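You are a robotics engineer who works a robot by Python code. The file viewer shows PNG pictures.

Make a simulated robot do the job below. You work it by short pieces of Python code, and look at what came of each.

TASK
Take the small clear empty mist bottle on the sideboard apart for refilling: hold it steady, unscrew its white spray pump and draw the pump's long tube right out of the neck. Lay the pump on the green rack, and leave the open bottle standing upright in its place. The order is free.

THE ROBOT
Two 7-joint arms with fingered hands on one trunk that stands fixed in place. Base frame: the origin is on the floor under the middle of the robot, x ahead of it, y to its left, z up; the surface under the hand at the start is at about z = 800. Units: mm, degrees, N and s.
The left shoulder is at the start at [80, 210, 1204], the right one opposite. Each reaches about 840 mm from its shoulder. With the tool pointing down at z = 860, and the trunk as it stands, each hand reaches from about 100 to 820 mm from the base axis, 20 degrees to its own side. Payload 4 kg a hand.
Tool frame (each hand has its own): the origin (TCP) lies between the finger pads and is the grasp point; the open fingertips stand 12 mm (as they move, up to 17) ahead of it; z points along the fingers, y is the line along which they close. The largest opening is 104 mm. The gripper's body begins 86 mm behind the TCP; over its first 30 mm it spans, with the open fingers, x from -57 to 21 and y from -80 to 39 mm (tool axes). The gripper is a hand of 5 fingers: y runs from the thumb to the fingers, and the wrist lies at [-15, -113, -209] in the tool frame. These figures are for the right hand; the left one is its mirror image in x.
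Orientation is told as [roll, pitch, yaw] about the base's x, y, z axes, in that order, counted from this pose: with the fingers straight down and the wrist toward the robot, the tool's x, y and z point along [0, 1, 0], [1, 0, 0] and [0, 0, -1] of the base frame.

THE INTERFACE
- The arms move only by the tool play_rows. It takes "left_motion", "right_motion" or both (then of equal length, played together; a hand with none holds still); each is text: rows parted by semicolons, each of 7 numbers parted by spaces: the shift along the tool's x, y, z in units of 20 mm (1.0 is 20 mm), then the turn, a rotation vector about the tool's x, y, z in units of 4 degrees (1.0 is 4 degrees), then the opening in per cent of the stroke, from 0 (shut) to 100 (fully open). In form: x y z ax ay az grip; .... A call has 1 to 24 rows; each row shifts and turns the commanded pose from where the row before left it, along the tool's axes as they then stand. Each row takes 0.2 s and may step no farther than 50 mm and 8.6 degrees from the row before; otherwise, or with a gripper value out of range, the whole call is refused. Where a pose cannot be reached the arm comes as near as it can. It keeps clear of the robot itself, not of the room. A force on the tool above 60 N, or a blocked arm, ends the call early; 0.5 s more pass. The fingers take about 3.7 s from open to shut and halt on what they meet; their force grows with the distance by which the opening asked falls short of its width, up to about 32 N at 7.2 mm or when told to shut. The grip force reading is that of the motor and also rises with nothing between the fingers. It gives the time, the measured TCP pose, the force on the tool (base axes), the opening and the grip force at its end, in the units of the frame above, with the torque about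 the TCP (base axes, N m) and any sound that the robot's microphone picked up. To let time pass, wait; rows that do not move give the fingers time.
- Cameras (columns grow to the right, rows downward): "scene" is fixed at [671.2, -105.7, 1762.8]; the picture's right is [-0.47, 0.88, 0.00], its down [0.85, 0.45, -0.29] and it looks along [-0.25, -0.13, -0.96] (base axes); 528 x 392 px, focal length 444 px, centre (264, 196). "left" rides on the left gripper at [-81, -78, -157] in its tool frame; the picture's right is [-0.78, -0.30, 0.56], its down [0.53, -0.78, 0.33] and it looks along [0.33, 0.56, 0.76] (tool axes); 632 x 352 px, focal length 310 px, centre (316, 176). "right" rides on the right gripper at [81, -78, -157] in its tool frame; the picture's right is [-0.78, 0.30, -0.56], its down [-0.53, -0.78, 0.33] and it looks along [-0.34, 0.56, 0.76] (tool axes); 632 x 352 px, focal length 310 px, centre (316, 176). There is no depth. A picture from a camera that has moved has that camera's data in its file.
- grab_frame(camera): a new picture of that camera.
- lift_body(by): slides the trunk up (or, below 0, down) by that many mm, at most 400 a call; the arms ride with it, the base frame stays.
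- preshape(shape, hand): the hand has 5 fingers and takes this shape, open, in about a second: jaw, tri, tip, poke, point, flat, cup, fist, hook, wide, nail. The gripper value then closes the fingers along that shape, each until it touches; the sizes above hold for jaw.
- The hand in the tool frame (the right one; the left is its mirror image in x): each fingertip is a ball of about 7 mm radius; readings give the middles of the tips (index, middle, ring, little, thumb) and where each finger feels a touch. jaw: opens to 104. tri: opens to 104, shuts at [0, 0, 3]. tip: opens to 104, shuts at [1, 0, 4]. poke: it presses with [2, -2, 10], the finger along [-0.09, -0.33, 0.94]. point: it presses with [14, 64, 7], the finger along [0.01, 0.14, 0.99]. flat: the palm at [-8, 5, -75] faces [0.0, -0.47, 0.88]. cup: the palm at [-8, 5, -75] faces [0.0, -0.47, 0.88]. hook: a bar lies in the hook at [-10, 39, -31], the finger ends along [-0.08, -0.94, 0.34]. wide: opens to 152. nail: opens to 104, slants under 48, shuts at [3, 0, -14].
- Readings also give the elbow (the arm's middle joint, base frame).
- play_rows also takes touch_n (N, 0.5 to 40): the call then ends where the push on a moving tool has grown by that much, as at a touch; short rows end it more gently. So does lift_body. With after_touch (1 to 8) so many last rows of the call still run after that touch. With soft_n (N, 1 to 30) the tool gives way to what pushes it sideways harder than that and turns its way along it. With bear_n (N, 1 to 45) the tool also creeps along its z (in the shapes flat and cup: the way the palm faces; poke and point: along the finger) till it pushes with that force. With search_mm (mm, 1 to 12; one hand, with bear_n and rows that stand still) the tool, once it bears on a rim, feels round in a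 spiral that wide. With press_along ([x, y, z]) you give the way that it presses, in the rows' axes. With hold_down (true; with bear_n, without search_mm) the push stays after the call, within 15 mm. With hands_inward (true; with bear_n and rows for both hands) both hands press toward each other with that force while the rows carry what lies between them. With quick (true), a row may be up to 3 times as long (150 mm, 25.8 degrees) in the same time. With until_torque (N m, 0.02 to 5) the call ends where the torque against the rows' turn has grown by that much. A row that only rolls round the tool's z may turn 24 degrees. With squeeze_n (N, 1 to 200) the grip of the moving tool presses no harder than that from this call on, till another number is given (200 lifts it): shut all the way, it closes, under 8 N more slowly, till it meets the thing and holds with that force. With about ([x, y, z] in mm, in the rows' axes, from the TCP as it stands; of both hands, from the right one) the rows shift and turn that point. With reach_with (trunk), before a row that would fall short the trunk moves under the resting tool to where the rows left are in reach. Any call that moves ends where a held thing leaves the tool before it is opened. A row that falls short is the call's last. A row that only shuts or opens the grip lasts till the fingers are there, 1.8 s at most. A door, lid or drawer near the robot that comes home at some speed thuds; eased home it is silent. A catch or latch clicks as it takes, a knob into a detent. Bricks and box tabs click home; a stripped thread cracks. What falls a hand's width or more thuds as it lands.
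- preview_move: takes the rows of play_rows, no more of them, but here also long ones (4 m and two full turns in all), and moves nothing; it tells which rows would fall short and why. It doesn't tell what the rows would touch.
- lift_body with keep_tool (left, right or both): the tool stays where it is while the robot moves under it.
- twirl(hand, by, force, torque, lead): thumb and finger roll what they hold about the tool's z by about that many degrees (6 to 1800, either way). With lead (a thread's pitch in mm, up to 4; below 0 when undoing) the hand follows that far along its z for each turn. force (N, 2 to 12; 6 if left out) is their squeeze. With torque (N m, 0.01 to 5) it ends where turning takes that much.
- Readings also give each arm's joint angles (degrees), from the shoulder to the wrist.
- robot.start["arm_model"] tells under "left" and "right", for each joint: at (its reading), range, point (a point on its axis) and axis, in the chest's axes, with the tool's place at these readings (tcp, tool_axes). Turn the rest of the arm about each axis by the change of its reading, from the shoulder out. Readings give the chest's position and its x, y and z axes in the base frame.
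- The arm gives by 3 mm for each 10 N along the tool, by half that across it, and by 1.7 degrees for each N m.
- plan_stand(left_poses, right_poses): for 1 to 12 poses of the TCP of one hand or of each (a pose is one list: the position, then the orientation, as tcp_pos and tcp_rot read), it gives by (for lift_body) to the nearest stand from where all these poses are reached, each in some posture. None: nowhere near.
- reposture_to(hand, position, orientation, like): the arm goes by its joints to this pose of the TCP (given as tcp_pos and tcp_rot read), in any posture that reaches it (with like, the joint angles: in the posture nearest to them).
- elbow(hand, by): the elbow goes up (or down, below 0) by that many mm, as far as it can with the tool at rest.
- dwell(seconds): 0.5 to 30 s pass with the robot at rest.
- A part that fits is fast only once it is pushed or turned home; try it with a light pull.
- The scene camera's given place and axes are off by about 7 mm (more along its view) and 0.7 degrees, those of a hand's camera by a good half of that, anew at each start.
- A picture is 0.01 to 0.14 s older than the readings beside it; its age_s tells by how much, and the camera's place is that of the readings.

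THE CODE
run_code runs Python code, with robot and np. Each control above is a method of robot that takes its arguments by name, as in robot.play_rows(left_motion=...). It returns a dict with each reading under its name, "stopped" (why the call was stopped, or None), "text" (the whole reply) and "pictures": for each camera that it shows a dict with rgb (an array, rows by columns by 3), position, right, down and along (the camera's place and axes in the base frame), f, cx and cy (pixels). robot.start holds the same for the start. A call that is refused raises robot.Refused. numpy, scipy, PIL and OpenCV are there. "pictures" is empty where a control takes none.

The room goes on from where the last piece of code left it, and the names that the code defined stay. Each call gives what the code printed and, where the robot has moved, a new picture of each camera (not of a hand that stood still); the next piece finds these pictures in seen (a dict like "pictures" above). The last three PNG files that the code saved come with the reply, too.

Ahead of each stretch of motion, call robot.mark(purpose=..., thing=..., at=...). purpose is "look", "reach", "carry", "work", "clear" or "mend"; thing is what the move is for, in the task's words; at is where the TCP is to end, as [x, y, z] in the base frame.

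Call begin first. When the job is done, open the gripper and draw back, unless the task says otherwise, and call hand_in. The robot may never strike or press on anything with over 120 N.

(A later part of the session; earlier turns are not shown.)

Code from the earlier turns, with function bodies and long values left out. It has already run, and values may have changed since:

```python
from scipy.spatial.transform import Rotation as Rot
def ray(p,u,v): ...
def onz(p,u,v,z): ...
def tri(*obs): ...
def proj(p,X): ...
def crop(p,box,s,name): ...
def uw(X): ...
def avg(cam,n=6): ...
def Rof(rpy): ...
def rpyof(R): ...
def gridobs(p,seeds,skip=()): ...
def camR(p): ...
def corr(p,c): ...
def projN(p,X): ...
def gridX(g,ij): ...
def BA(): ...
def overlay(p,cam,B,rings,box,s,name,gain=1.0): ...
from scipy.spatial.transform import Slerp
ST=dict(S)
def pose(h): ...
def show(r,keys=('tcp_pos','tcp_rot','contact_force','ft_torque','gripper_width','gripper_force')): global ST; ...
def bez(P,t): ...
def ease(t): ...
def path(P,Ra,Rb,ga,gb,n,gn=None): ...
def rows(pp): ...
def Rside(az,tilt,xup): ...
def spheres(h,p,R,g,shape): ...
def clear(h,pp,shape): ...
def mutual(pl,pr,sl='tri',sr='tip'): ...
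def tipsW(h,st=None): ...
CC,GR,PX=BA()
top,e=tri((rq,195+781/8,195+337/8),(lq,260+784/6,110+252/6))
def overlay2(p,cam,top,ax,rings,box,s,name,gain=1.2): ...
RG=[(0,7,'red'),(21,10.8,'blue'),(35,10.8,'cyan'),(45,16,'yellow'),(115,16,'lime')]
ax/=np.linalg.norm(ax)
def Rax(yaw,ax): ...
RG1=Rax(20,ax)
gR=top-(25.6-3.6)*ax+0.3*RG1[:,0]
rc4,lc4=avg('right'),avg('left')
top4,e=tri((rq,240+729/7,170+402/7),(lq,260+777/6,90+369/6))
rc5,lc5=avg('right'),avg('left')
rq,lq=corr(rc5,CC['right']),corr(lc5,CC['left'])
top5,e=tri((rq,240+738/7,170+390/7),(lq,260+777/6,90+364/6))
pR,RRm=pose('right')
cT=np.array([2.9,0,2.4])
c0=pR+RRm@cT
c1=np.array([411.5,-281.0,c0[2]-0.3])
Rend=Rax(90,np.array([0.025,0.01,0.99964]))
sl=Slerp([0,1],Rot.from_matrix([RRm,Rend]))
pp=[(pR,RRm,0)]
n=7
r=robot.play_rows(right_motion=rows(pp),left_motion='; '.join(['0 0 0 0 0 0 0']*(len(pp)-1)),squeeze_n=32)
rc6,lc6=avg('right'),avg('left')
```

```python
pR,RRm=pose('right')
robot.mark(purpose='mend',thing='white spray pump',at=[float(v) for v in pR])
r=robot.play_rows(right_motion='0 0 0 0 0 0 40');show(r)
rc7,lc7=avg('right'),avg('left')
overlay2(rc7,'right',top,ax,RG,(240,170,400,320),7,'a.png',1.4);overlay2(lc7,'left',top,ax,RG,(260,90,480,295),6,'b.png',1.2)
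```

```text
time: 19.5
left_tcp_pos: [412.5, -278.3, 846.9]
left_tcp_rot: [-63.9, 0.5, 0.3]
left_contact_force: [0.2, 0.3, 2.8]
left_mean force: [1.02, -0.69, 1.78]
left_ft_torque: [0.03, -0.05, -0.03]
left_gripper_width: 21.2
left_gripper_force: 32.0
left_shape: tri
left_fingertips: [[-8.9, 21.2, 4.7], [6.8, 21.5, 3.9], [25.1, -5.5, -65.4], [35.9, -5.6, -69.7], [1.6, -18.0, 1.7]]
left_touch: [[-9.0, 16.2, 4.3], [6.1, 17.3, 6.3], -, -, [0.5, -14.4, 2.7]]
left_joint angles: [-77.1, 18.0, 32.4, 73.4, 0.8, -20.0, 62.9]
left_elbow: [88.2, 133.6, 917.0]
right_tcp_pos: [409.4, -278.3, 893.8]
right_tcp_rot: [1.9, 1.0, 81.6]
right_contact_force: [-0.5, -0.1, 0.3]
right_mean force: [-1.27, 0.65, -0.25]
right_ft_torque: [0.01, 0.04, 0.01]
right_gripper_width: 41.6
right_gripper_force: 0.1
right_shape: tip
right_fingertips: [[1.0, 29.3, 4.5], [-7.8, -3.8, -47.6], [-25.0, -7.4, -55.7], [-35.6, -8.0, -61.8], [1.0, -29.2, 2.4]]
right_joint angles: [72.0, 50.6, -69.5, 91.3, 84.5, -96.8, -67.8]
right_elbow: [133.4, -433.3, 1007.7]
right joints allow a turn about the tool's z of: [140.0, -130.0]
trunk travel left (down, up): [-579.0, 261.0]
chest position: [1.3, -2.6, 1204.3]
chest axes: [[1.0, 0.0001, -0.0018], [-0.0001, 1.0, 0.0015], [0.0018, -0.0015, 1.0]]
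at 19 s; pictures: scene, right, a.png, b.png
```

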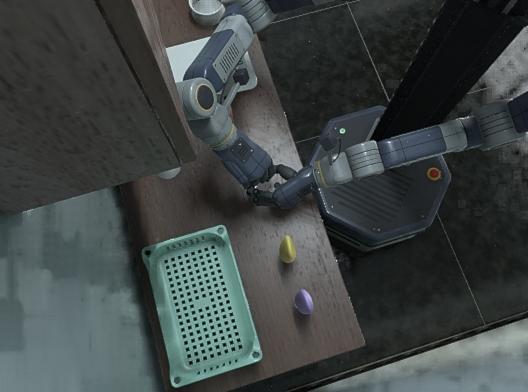

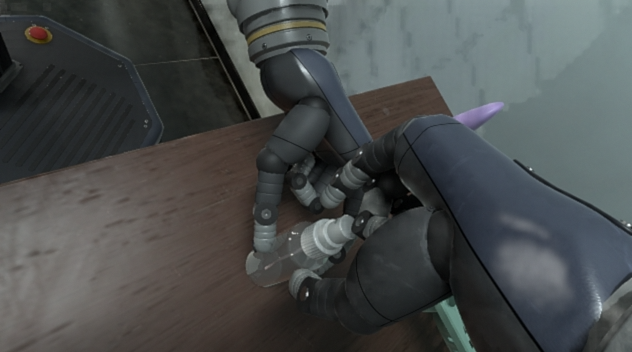

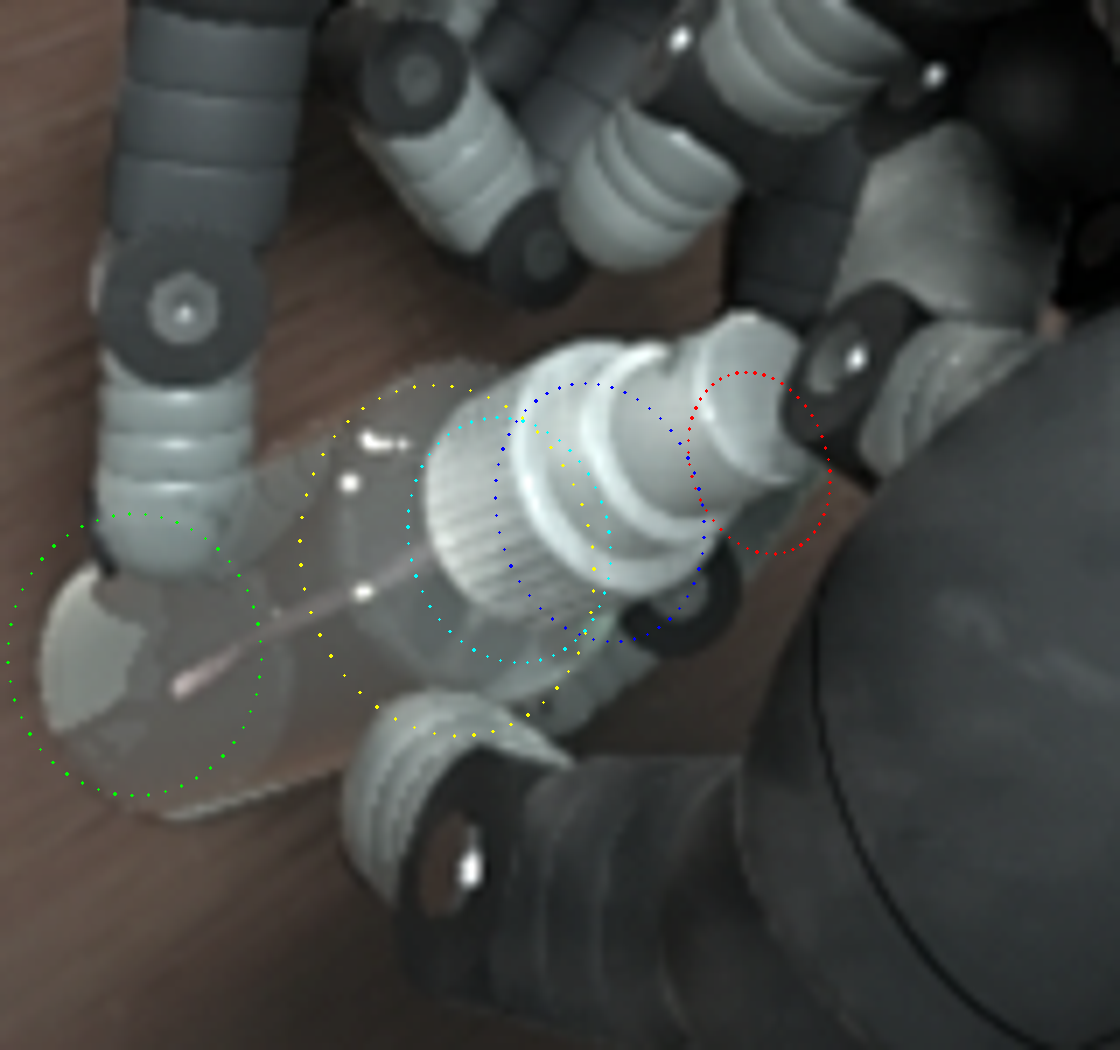

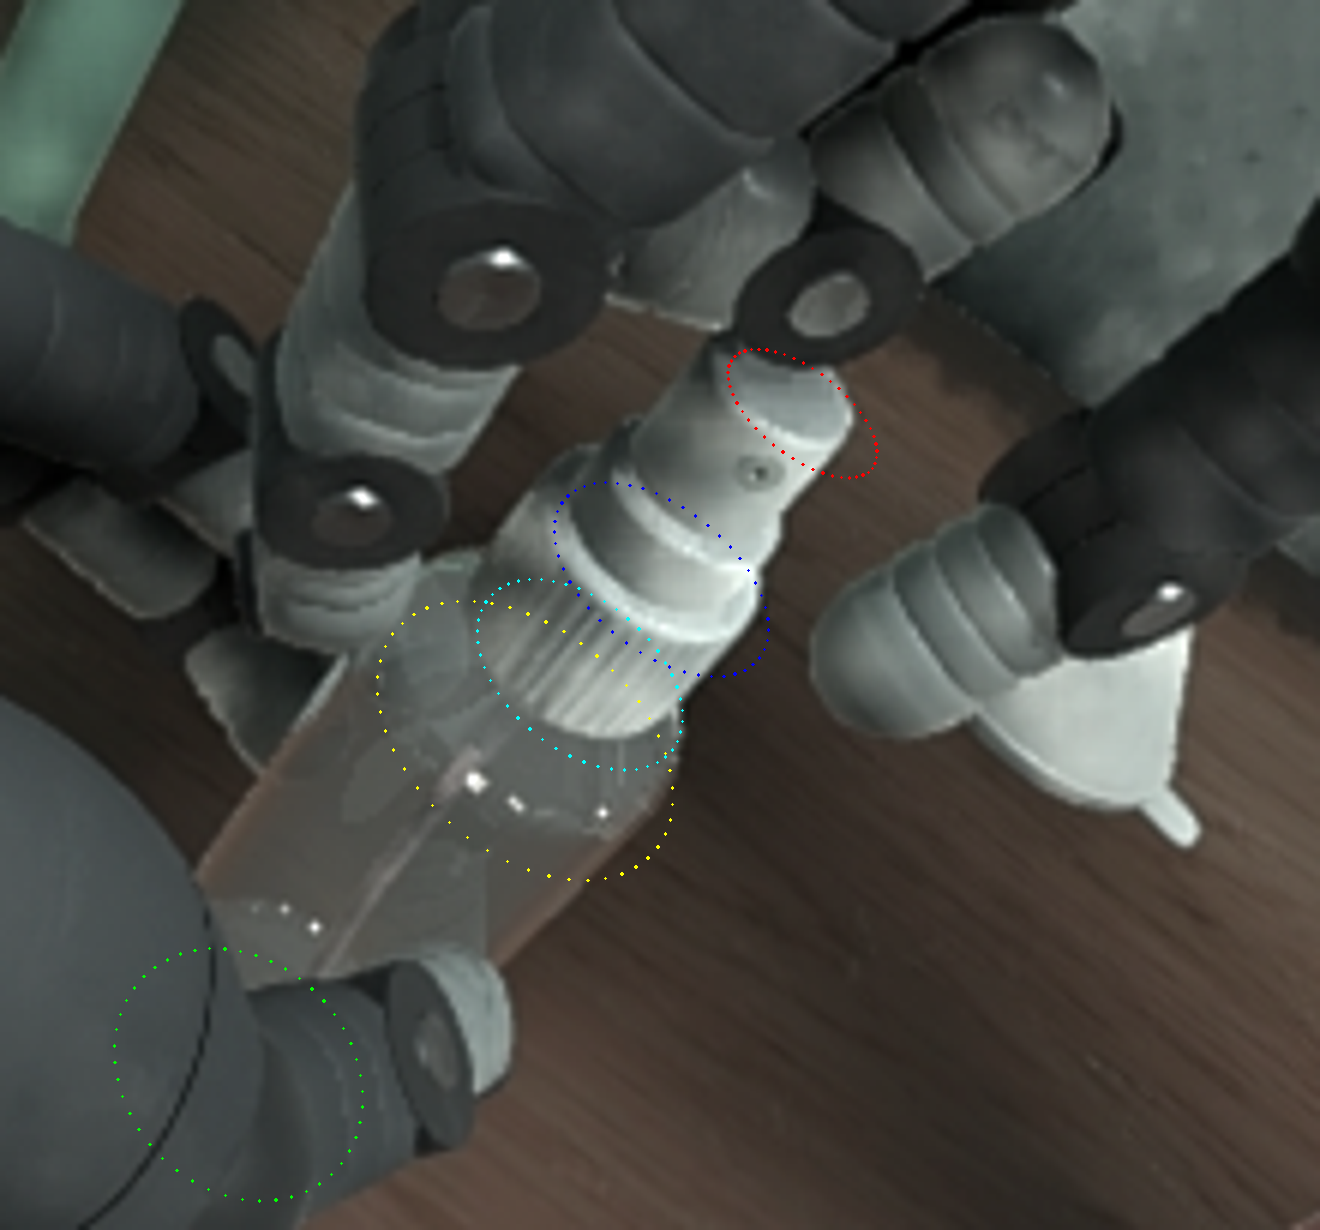

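```python
rq,lq=corr(rc7,CC['right']),corr(lc7,CC['left'])
top7,e=tri((rq,240+767/7,170+398/7),(lq,260+783/6,90+393/6));print(top7,e)
base7=onz(rq,240+166/7,170+682/7,802.5);print(base7)
ax7=top7-base7;ax7/=np.linalg.norm(ax7);print(ax7)
overlay2(rc7,'right',top7,ax7,RG,(240,170,400,320),7,'a.png',1.4);overlay2(lc7,'left',top7,ax7,RG,(260,90,480,295),6,'b.png',1.2)
```

```text
[ 411.9 -274.7  918. ] [0.5, 0.5]
[ 412.49051743 -284.60067929  802.5       ]
[-0.00509396  0.08540585  0.99633322]
at 19 s; pictures: a.png, b.png
```

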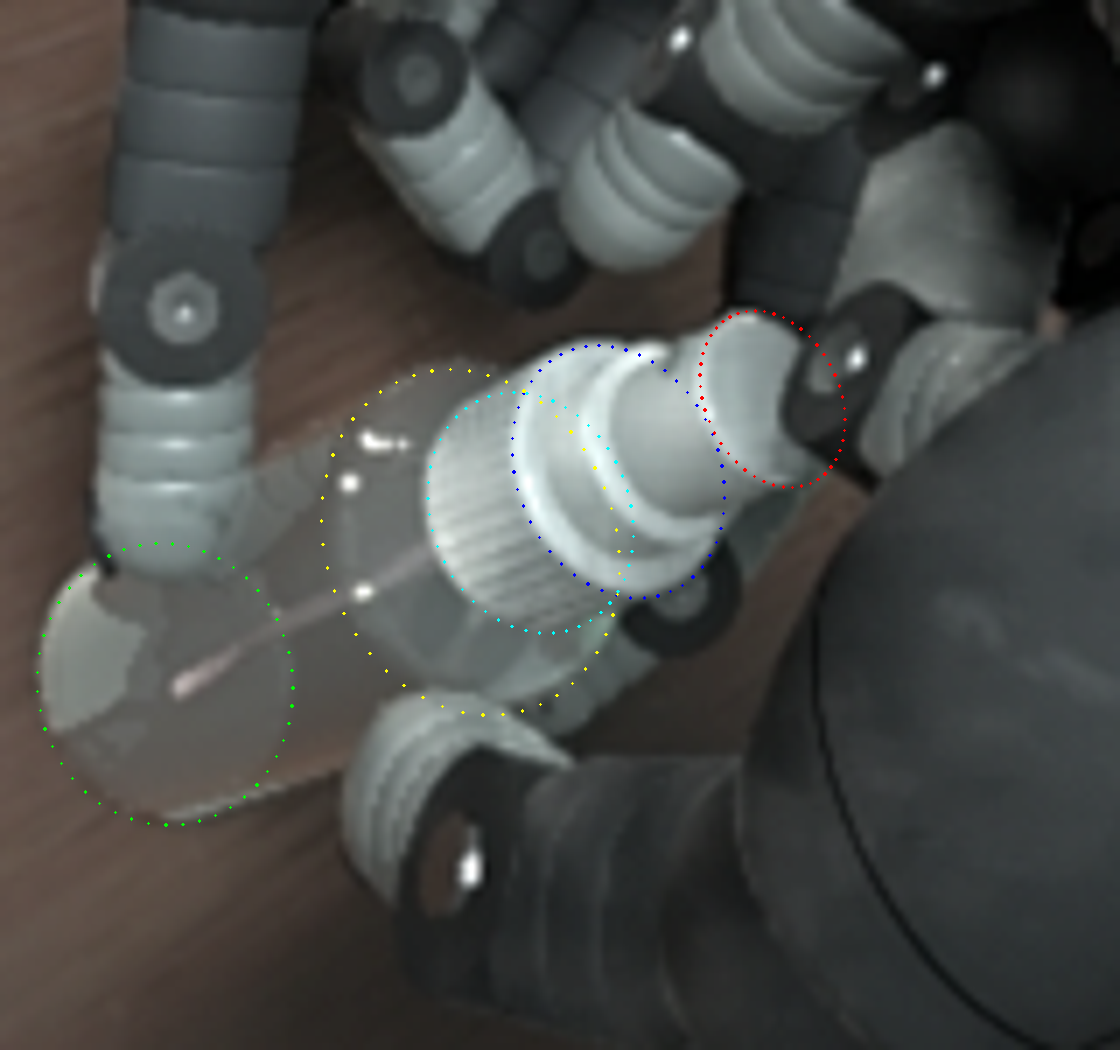

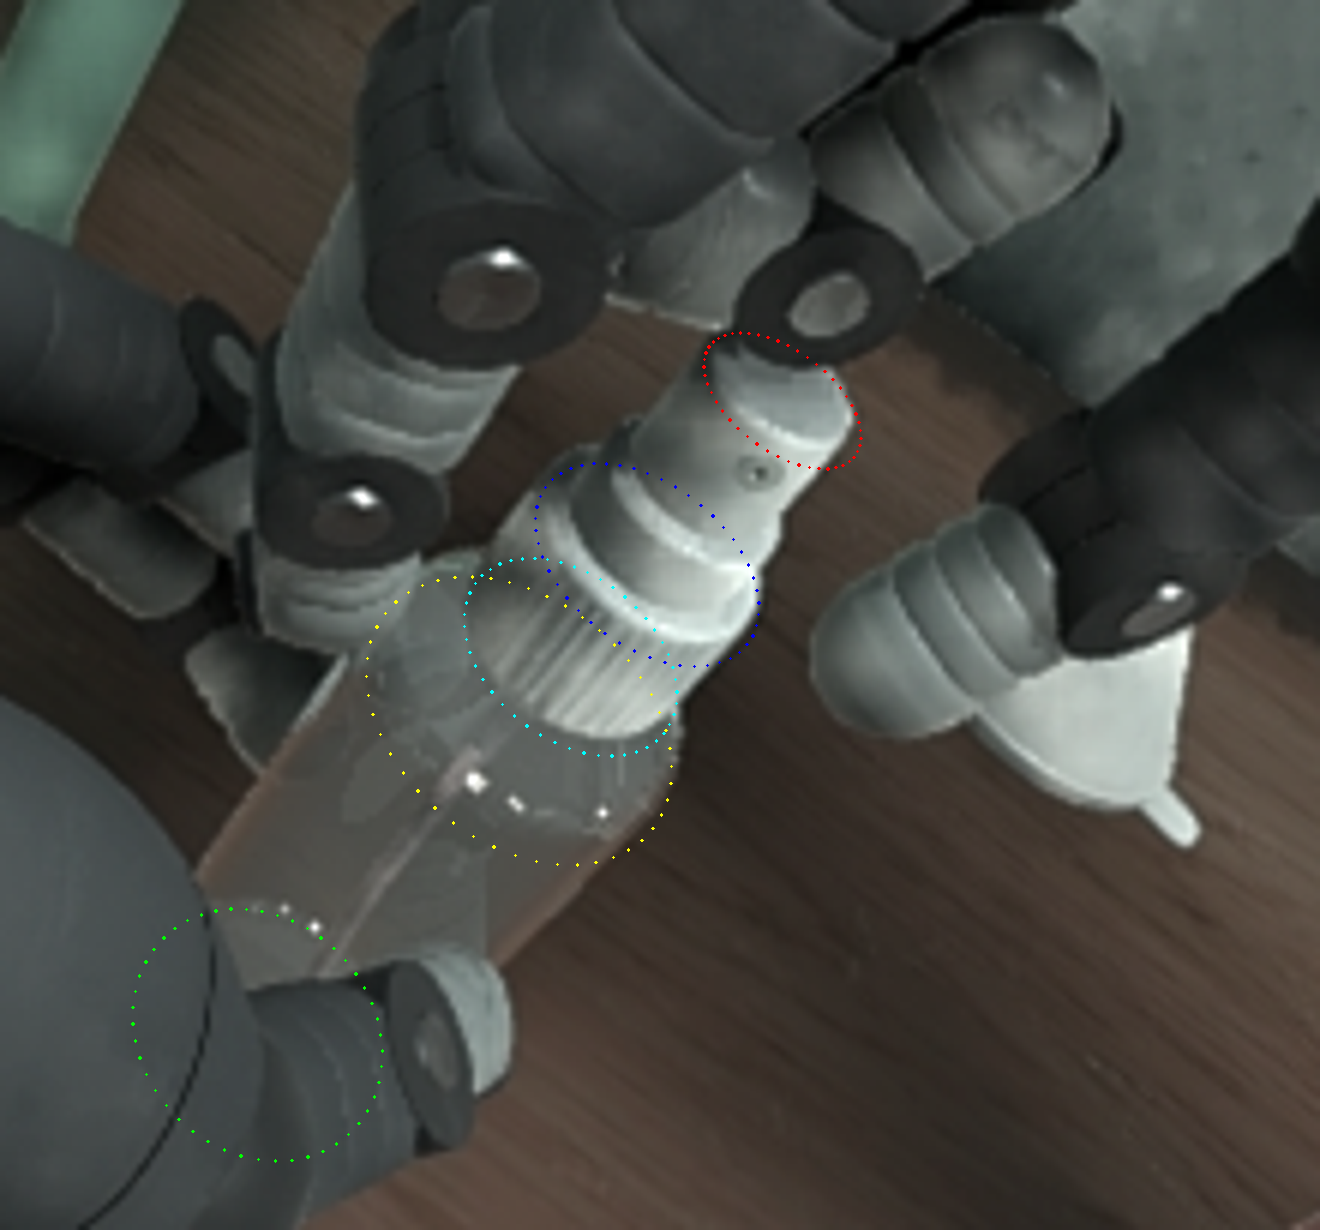

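```python
pL,RLm=pose('left');pR,RRm=pose('right')
Q=Rot.from_rotvec([np.radians(4),0,0]).as_matrix()
pL2=np.array([410.5,-282.5,801.2])+Q@(pL-base7);RL2=Q@RLm
up=np.array([410.5,-282,934])
ppR=path([pR,pR+[0,0,30],up],RRm,Rof([0,0,22]),42,60,10)
ppL=[(pL,RLm,0)]*3+path([pL,pL2],RLm,RL2,0,0,7)
print(pL2,mutual([(p,R,30) for p,R,_ in ppL],ppR,'tip','tip'))
robot.mark(purpose='mend',thing='white spray pump',at=[float(v) for v in up])
r=robot.play_rows(left_motion=rows(ppL),right_motion=rows(ppR));print(r['stopped'])
r=robot.preshape(shape='tri',hand='right');show(r)
rc8,lc8=avg('right'),avg('left')
t8=np.array([410.2,-281,916.5]);a8=np.array([0,0.01,1.])
overlay2(rc8,'right',t8,a8,RG,(210,180,370,320),7,'a.png',1.4);overlay2(lc8,'left',t8,a8,RG,(260,90,480,295),6,'b.png',1.2)
```

```text
[ 410.50948257 -279.31185628  845.931357  ] 16
None
time: 22.9
left_tcp_pos: [409.3, -279.5, 846.6]
left_tcp_rot: [-60.3, 0.7, 0.1]
left_contact_force: [0.1, 0.1, 3.1]
left_ft_torque: [-0.03, -0.04, 0.02]
left_gripper_width: 21.4
left_gripper_force: 31.2
left_shape: tri
left_fingertips: [[-8.9, 21.2, 4.7], [9.5, 19.2, 4.3], [25.1, -5.5, -65.4], [35.9, -5.6, -69.7], [-2.3, -19.1, 2.7]]
left_touch: [[-8.8, 17.4, 3.8], [7.7, 15.6, 4.6], -, -, [-0.9, -14.2, 3.0]]
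left_joint angles: [-78.7, 19.4, 33.8, 74.3, -4.4, -24.4, 64.6]
left_elbow: [81.5, 127.1, 916.4]
right_tcp_pos: [412.8, -282.6, 932.9]
right_tcp_rot: [-0.2, -0.3, 21.5]
right_contact_force: [0.8, -0.2, -1.0]
right_ft_torque: [-0.03, -0.01, -0.01]
right_gripper_width: 103.2
right_gripper_force: 0.1
right_shape: tri
right_fingertips: [[8.8, 59.2, 3.0], [-9.7, 56.4, 5.2], [-25.0, -7.4, -55.7], [-35.6, -8.0, -61.8], [-0.3, -59.3, 2.3]]
right_joint angles: [85.2, 37.7, -70.3, 119.0, 51.4, -87.7, -10.3]
right_elbow: [75.9, -387.1, 963.1]
trunk travel left (down, up): [-579.0, 261.0]
chest position: [0.8, -2.4, 1204.4]
chest axes: [[1.0, 0.0, -0.0014], [0.0, 1.0, 0.0013], [0.0014, -0.0013, 1.0]]
at 23 s; pictures: scene, right, left, a.png, b.png
```

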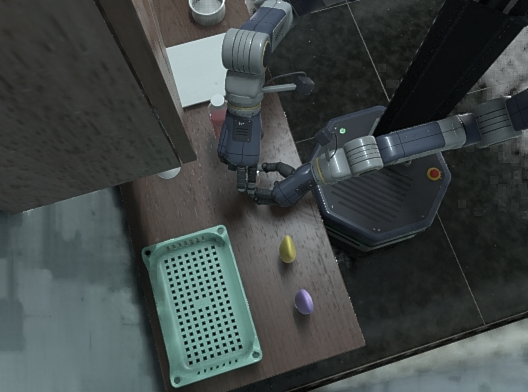

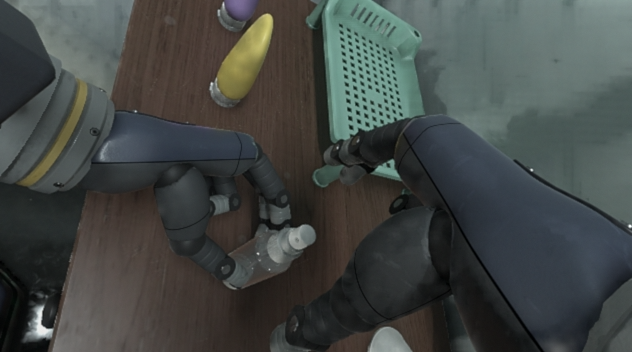

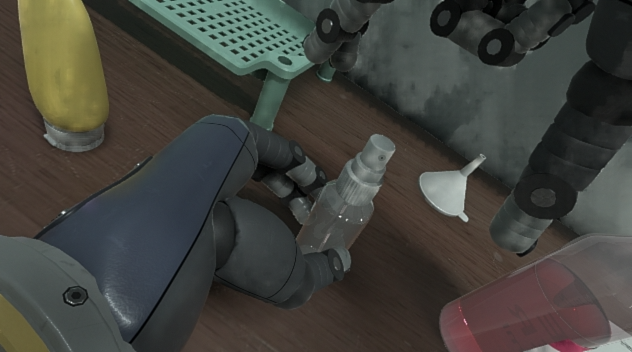

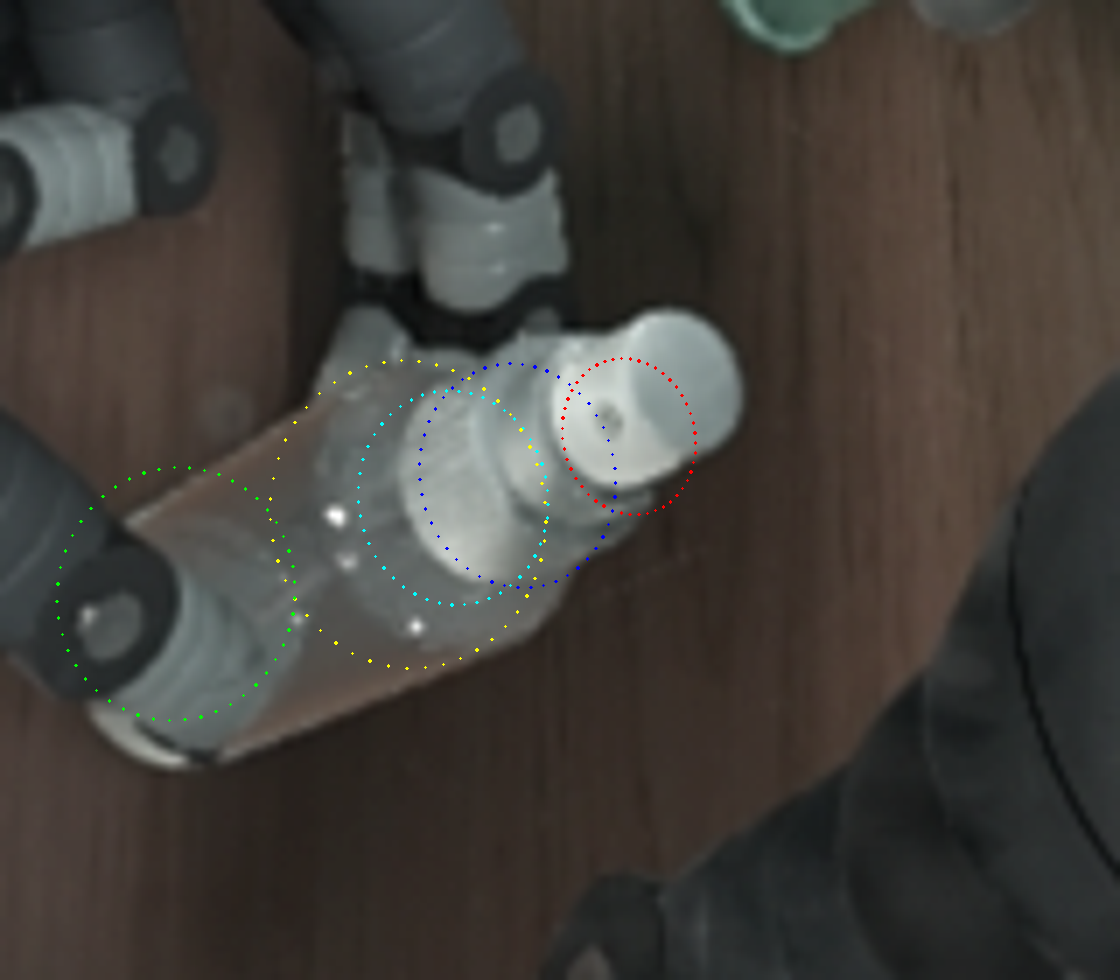

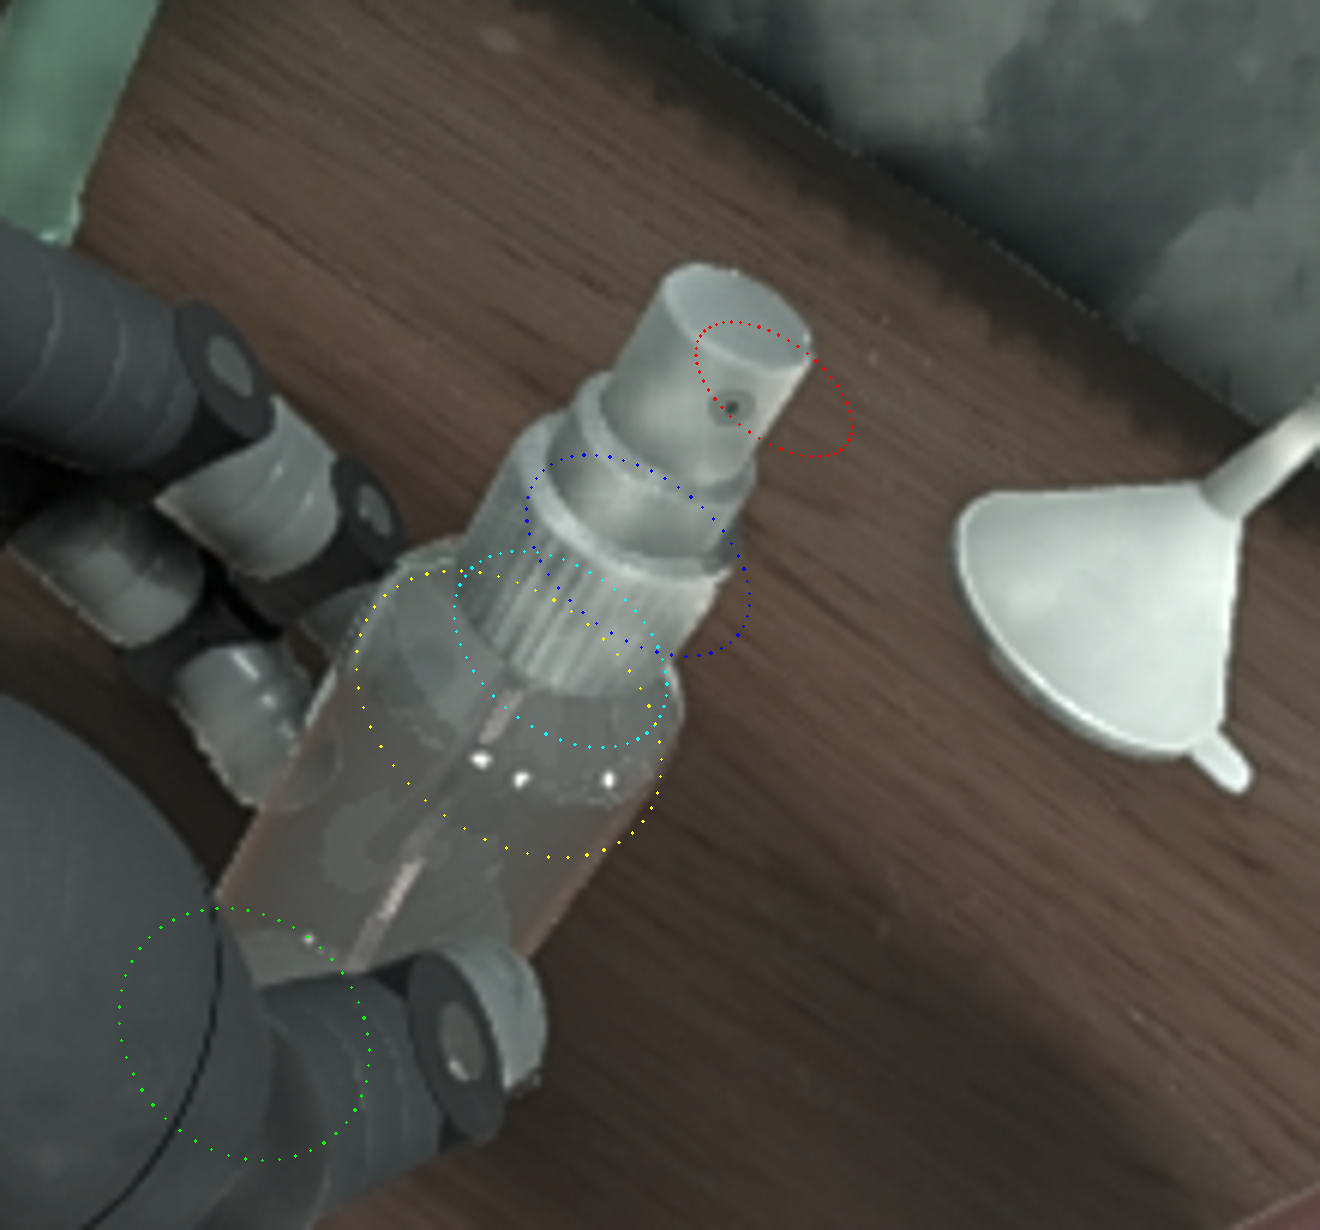

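```python
rq,lq=corr(rc8,CC['right']),corr(lc8,CC['left'])
top8,e=tri((rq,210+677/7,180+385/7),(lq,260+738/6,90+317/6));print(top8,e)
base8=onz(rq,210+188/7,180+642/7,802.5);print(base8)
ax8=top8-base8;ax8/=np.linalg.norm(ax8);print(ax8)
overlay2(rc8,'right',top8,ax8,RG,(210,180,370,320),7,'a.png',1.4);overlay2(lc8,'left',top8,ax8,RG,(260,90,480,295),6,'b.png',1.2)
print(tipsW('left'))
```

```text
[ 417.4 -281.   916.7] [0.1, 0.1]
[ 406.43894554 -287.48592163  802.5       ]
[0.09538982 0.05644447 0.99383842]
[[ 430.57920529 -287.95502394  851.74276115]
 [ 428.36999938 -278.49497322  835.98373677]
 [ 403.80906867 -210.26496441  857.2667483 ]
 [ 403.60463585 -201.17923824  850.01776304]
 [ 390.21560136 -283.01817393  847.49340953]]
at 23 s; pictures: a.png, b.png
```

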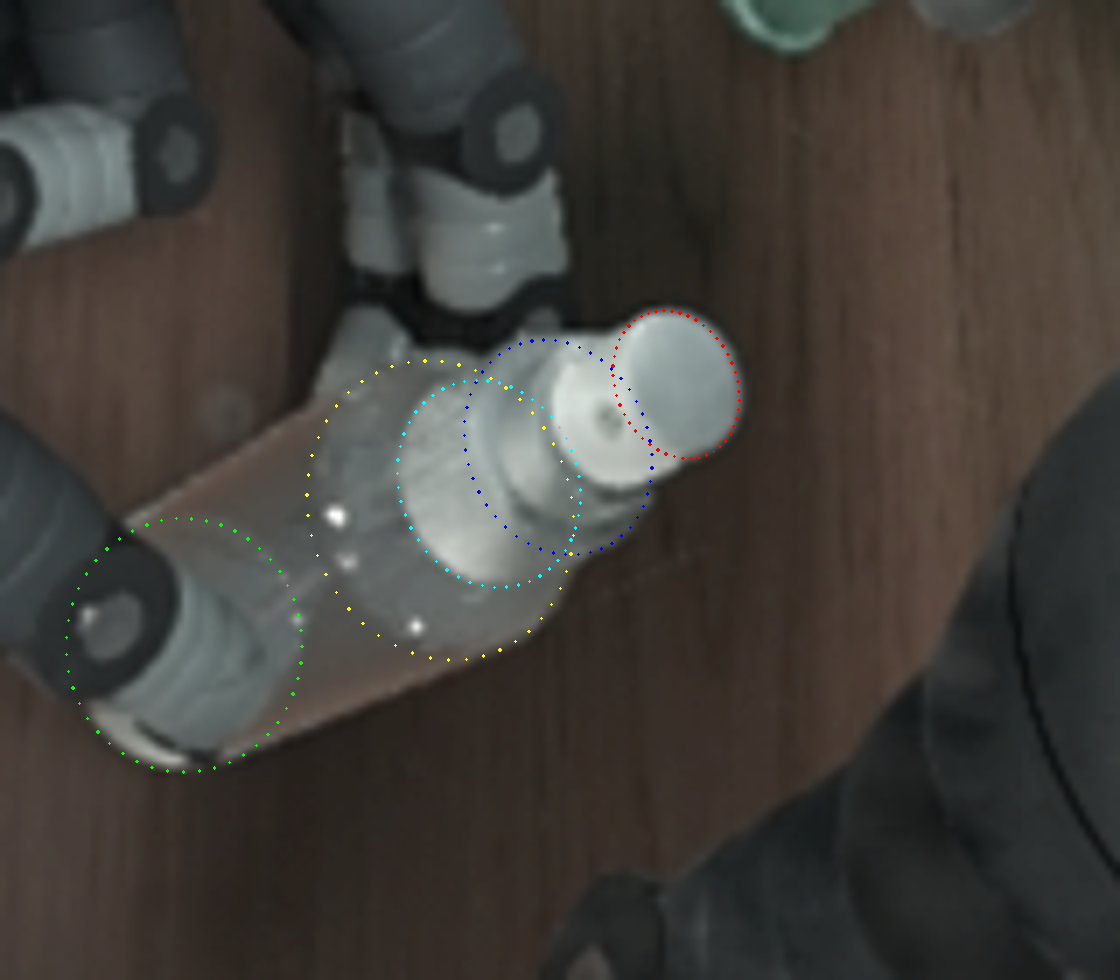

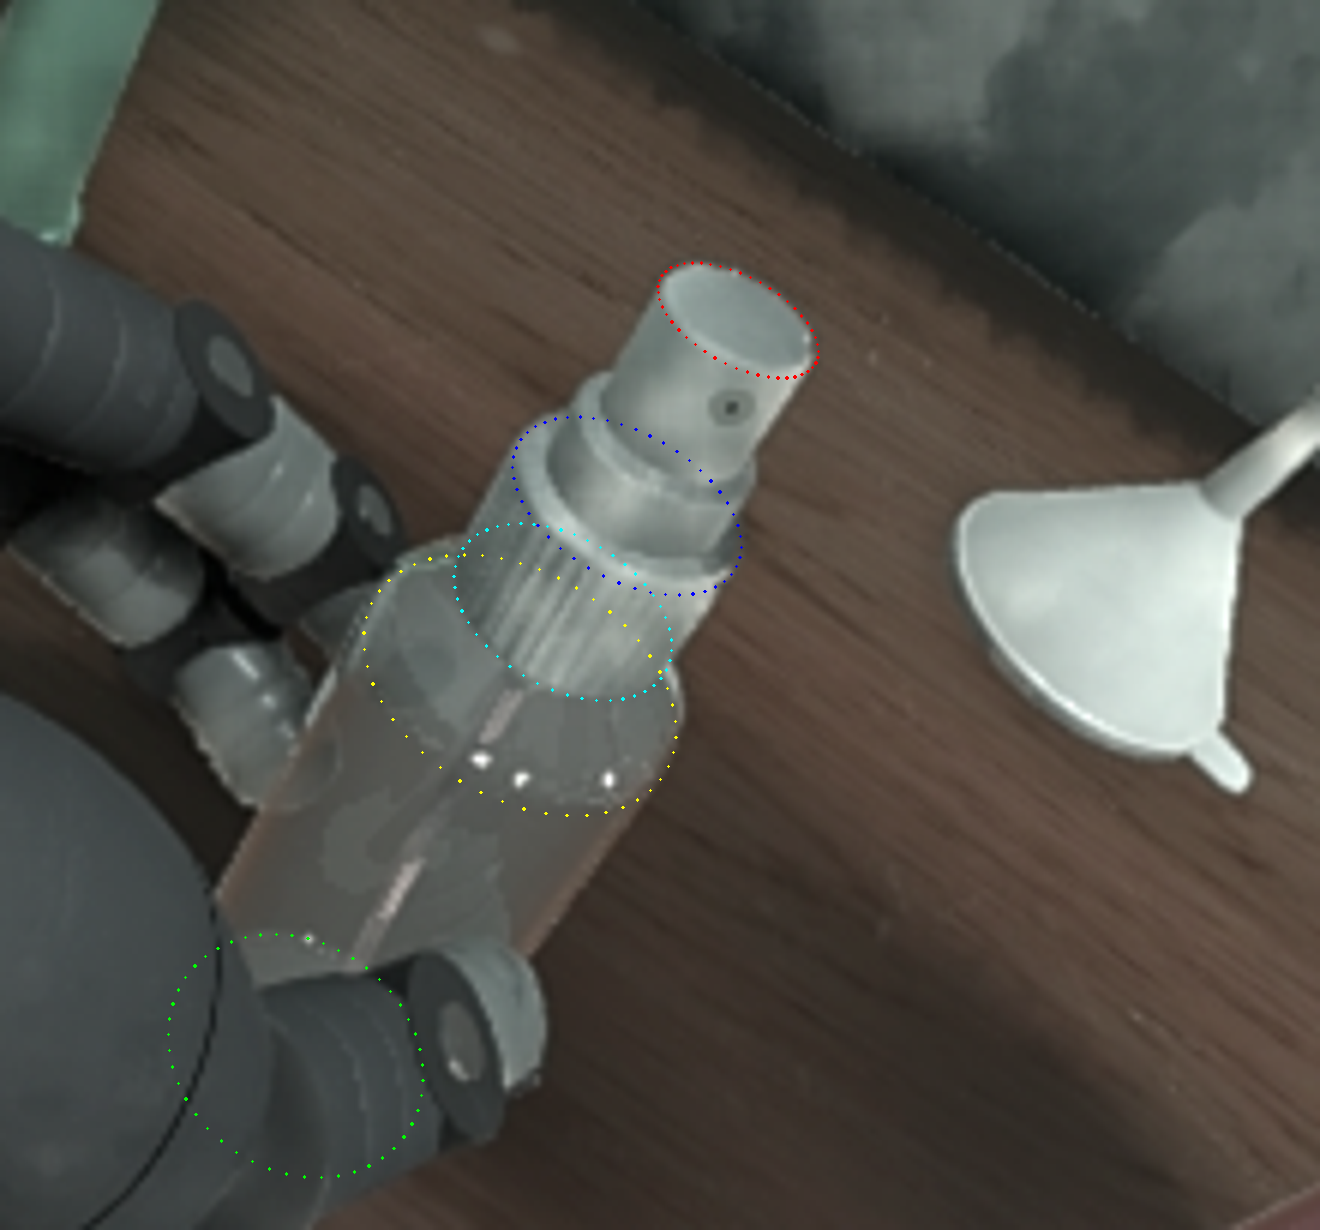

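```python
pR,RRm=pose('right')
axg=np.array([0.03,0.02,1]);axg/=np.linalg.norm(axg)
RG2=Rax(22,axg);cT=np.array([0,1.2,3.3]);cW=np.array([412.3,-284.0,888.6])
gR=cW-RG2@cT
pp=path([pR,gR+20*axg,gR],RRm,RG2,103,40,11)
pp+=[(gR,RG2,34),(gR,RG2,28),(gR,RG2,0),(gR,RG2,0)]
robot.mark(purpose='reach',thing='white spray pump',at=[float(v) for v in gR])
r=robot.play_rows(right_motion=rows(pp),squeeze_n=32);show(r)
def look(t=None,a=None):
    global rcN,lcN,rq,lq
    rcN,lcN=avg('right'),avg('left');rq,lq=corr(rcN,CC['right']),corr(lcN,CC['left'])
    overlay2(rcN,'right',t,a,RG,(230,170,390,320),7,'a.png',1.4);overlay2(lcN,'left',t,a,RG,(260,90,480,295),6,'b.png',1.3)
look(cW+28*axg,axg)
```

```text
time: 27.2
left_tcp_pos: [409.6, -277.8, 845.5]
left_tcp_rot: [-60.2, 0.8, 0.2]
left_contact_force: [-0.1, 1.6, 3.3]
left_mean force: [-0.22, 1.39, 3.02]
left_ft_torque: [-0.05, 0.03, 0.03]
left_gripper_width: 21.4
left_gripper_force: 32.0
left_shape: tri
left_fingertips: [[-8.9, 21.2, 4.7], [7.4, 18.7, 4.1], [25.1, -5.5, -65.4], [35.9, -5.6, -69.7], [-1.3, -20.0, 2.5]]
left_touch: [[-8.5, 16.6, 3.8], [7.4, 14.7, 5.2], -, -, [-0.6, -14.0, 3.3]]
left_joint angles: [-78.8, 19.3, 34.0, 74.6, -4.5, -24.7, 64.9]
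left_elbow: [84.7, 125.4, 913.7]
right_tcp_pos: [411.3, -286.2, 894.5]
right_tcp_rot: [-0.7, 1.8, 21.9]
right_contact_force: [1.0, -1.2, 1.9]
right_mean force: [-0.23, -0.96, 0.28]
right_ft_torque: [-0.03, -0.12, -0.07]
right_gripper_width: 14.9
right_gripper_force: 32.4
right_shape: tri
right_fingertips: [[11.5, 17.9, 4.2], [-9.6, 10.5, 2.1], [-24.9, -7.8, -63.7], [-35.0, -6.4, -69.2], [0.1, -11.5, 1.3]]
right_touch: [[10.0, 15.4, 3.7], [-5.0, 7.9, 6.5], -, -, [2.3, -6.2, 0.6]]
right_joint angles: [89.5, 33.6, -77.2, 116.0, 46.6, -84.1, -14.9]
right_elbow: [62.6, -372.3, 951.9]
right joints allow a turn about the tool's z of: [80.0, -190.0]
trunk travel left (down, up): [-579.0, 261.0]
chest position: [0.5, -2.1, 1204.0]
chest axes: [[1.0, 0.0, -0.0012], [0.0, 1.0, 0.0011], [0.0012, -0.0011, 1.0]]
at 27 s; pictures: scene, right, a.png, b.png
```

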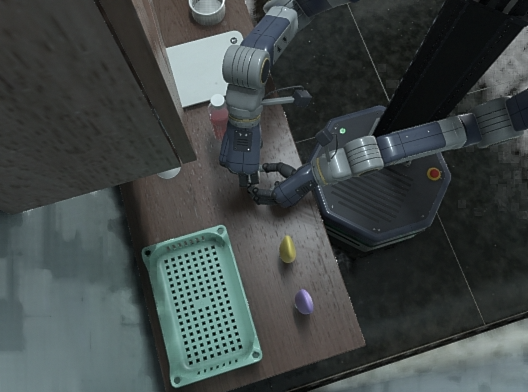

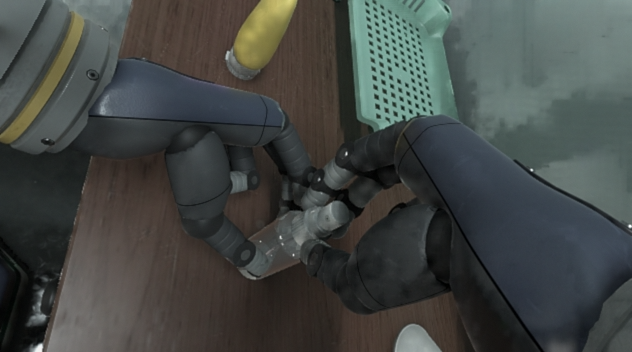

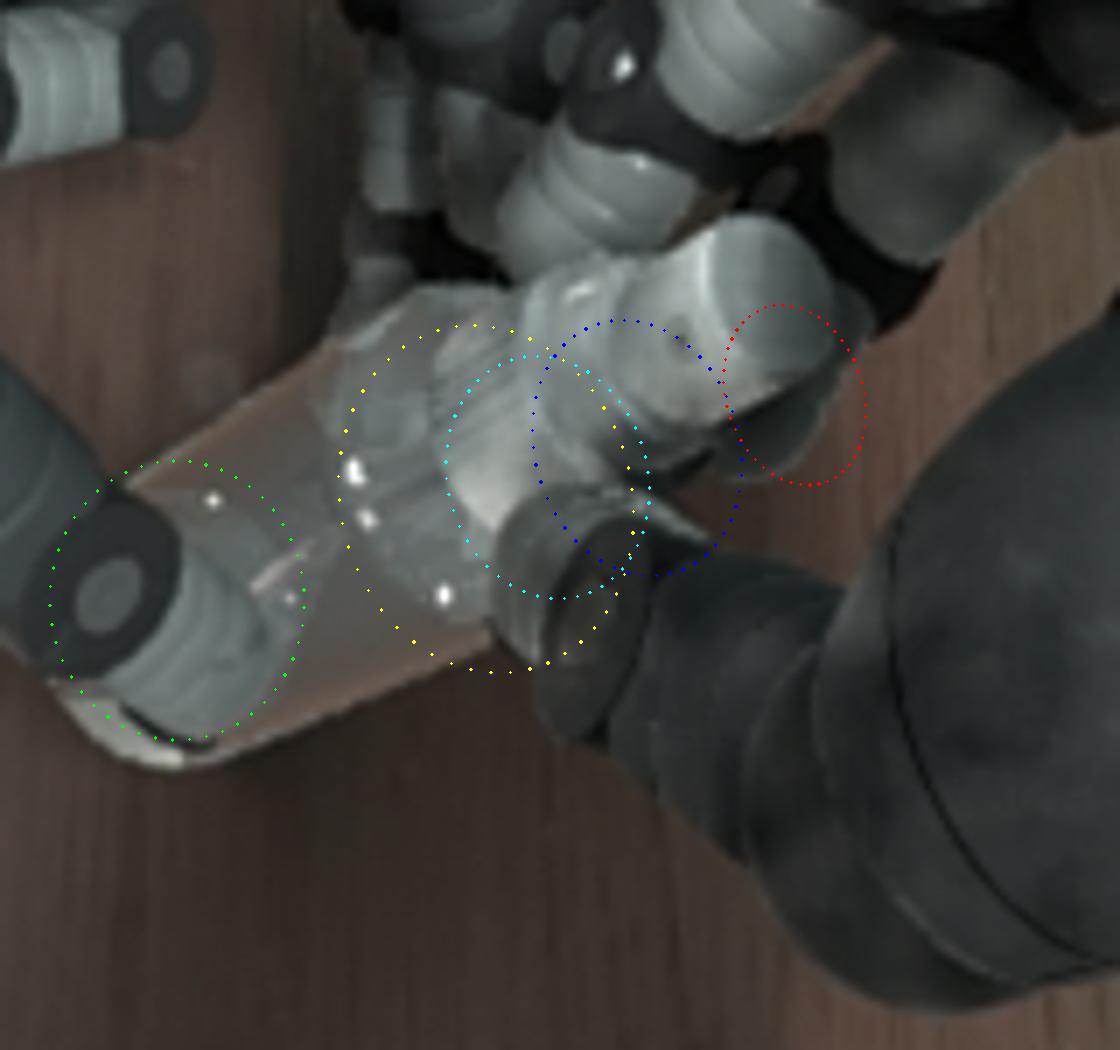

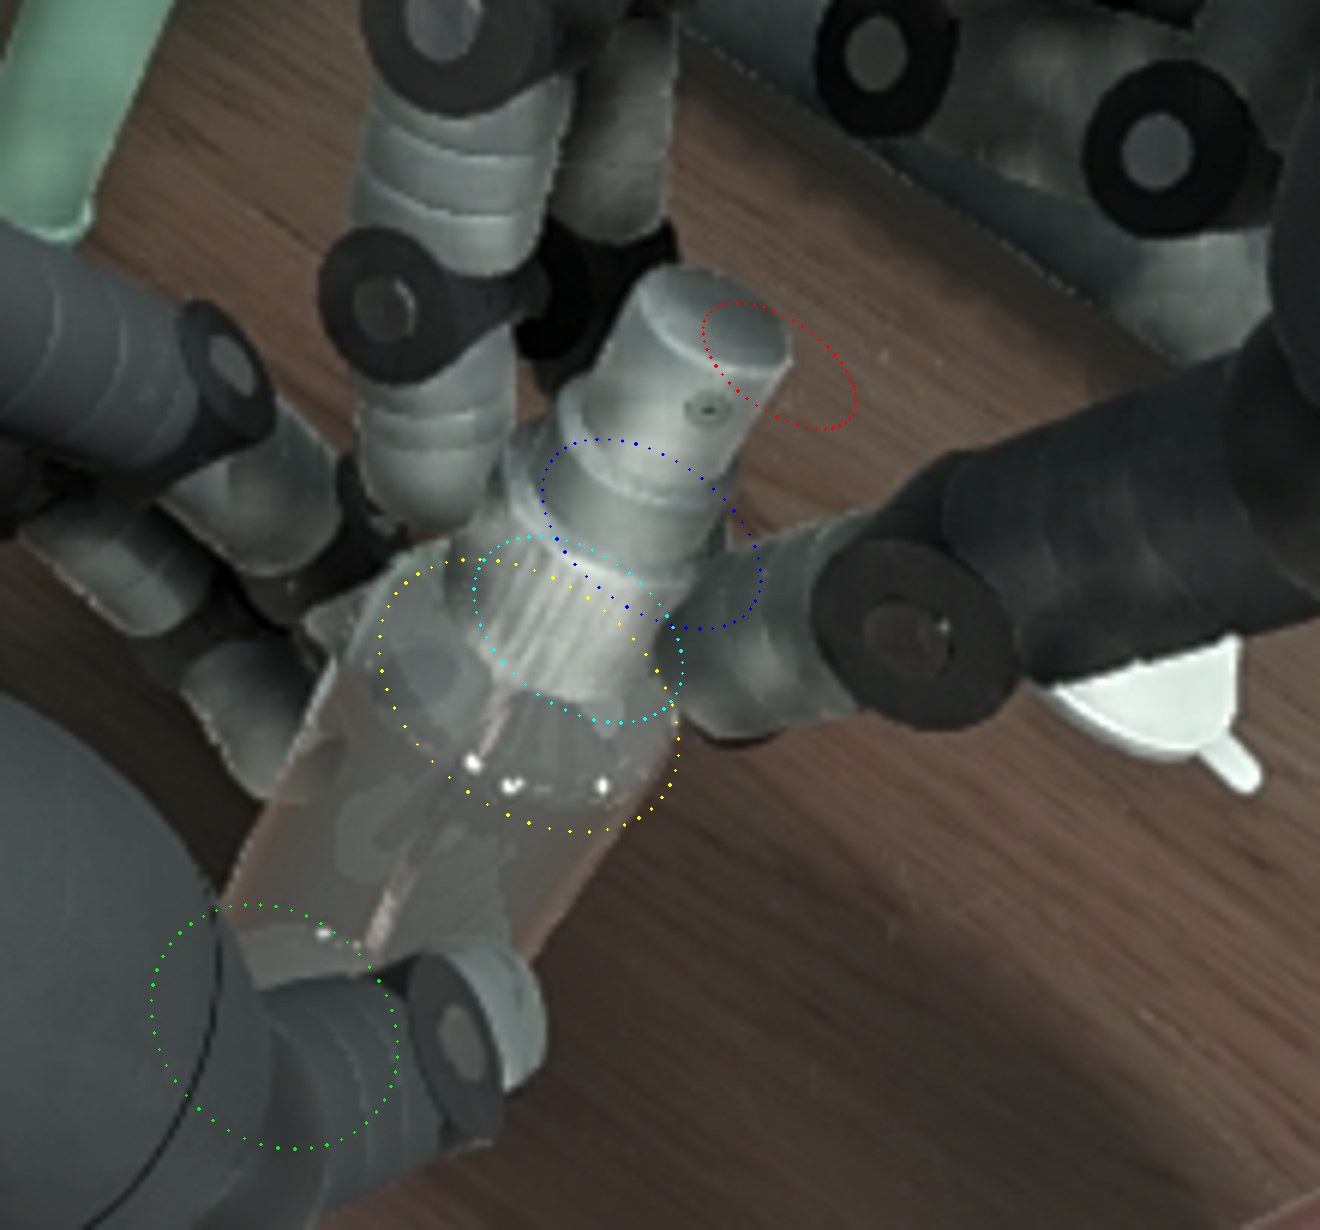

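```python
def circ(T):
    P=np.array([T[0][:2],T[1][:2],T[4][:2]],float)
    A=2*(P[1:]-P[0]);b=(P[1:]**2).sum(1)-(P[0]**2).sum();c=np.linalg.solve(A,b);return c,np.linalg.norm(P[0]-c)
c,rad=circ(ST['right_fingertips']);print(c,rad)
pR,RRm=pose('right');cT=np.array([4.5,3.5,3]);c0=pR+RRm@cT;print(c0,tri((rq,230+766/7,170+298/7),(lq,260+714/6,90+321/6)))
c1=c0+[-2.5,-2.5,-0.7]
def turn(pR,RRm,cT,c1,ang,n,g=0):
    c0=pR+RRm@cT;pp=[]
    for k in range(n+1):
        t=ease(k/n);R=RRm@Rot.from_rotvec([0,0,-np.radians(ang*t)]).as_matrix()
        pp.append((c0+(c1-c0)*t-R@cT,R,g))
    return pp
pp=turn(pR,RRm,cT,c1,50,10)
robot.mark(purpose='work',thing='white spray pump',at=[float(v) for v in pp[-1][0]])
r=robot.play_rows(right_motion=rows(pp));show(r)
look(cW+28*axg,axg)
```

```text
[4.65165678 3.64527594] 15.814454237200188
[ 412.79214726 -280.79003047  891.33681707] (array([ 414.6, -275.7,  919. ]), [0.1, 0.1])
time: 29.7
left_tcp_pos: [406.3, -281.8, 847.8]
left_tcp_rot: [-60.2, 0.2, -0.2]
left_contact_force: [-6.2, -2.8, 5.7]
left_ft_torque: [0.1, -0.2, -0.04]
left_gripper_width: 20.5
left_gripper_force: 31.7
left_shape: tri
left_fingertips: [[-9.2, 18.3, 4.3], [9.9, 18.4, 2.6], [25.1, -5.5, -65.4], [35.9, -5.6, -69.7], [3.8, -21.3, 2.4]]
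left_touch: [[-8.6, 13.5, 3.1], [11.1, 14.7, 7.3], -, -, [3.2, -16.8, 3.0]]
left_joint angles: [-79.3, 19.4, 33.9, 74.6, -5.1, -24.5, 65.2]
left_elbow: [85.6, 126.7, 920.1]
right_tcp_pos: [415.8, -285.1, 891.6]
right_tcp_rot: [1.0, 1.5, 71.9]
right_contact_force: [5.9, 3.1, -0.3]
right_ft_torque: [-0.03, 0.01, -0.08]
right_gripper_width: 9.7
right_gripper_force: 32.0
right_shape: tri
right_fingertips: [[6.4, 6.5, 1.3], [-8.2, 9.3, 3.3], [-25.5, -4.1, -66.1], [-37.6, -5.0, -70.7], [-1.7, 2.5, -4.1]]
right_touch: [[6.0, 4.2, -0.5], -, -, -, -]
right_joint angles: [75.2, 49.1, -70.3, 94.0, 80.9, -92.5, -61.0]
right_elbow: [118.9, -432.1, 1000.1]
right joints allow a turn about the tool's z of: [130.0, -140.0]
trunk travel left (down, up): [-579.0, 261.0]
chest position: [0.7, -2.4, 1204.3]
chest axes: [[1.0, -0.0001, -0.0013], [0.0001, 1.0, 0.0013], [0.0013, -0.0013, 1.0]]
at 30 s; pictures: scene, right, left, a.png, b.png
```

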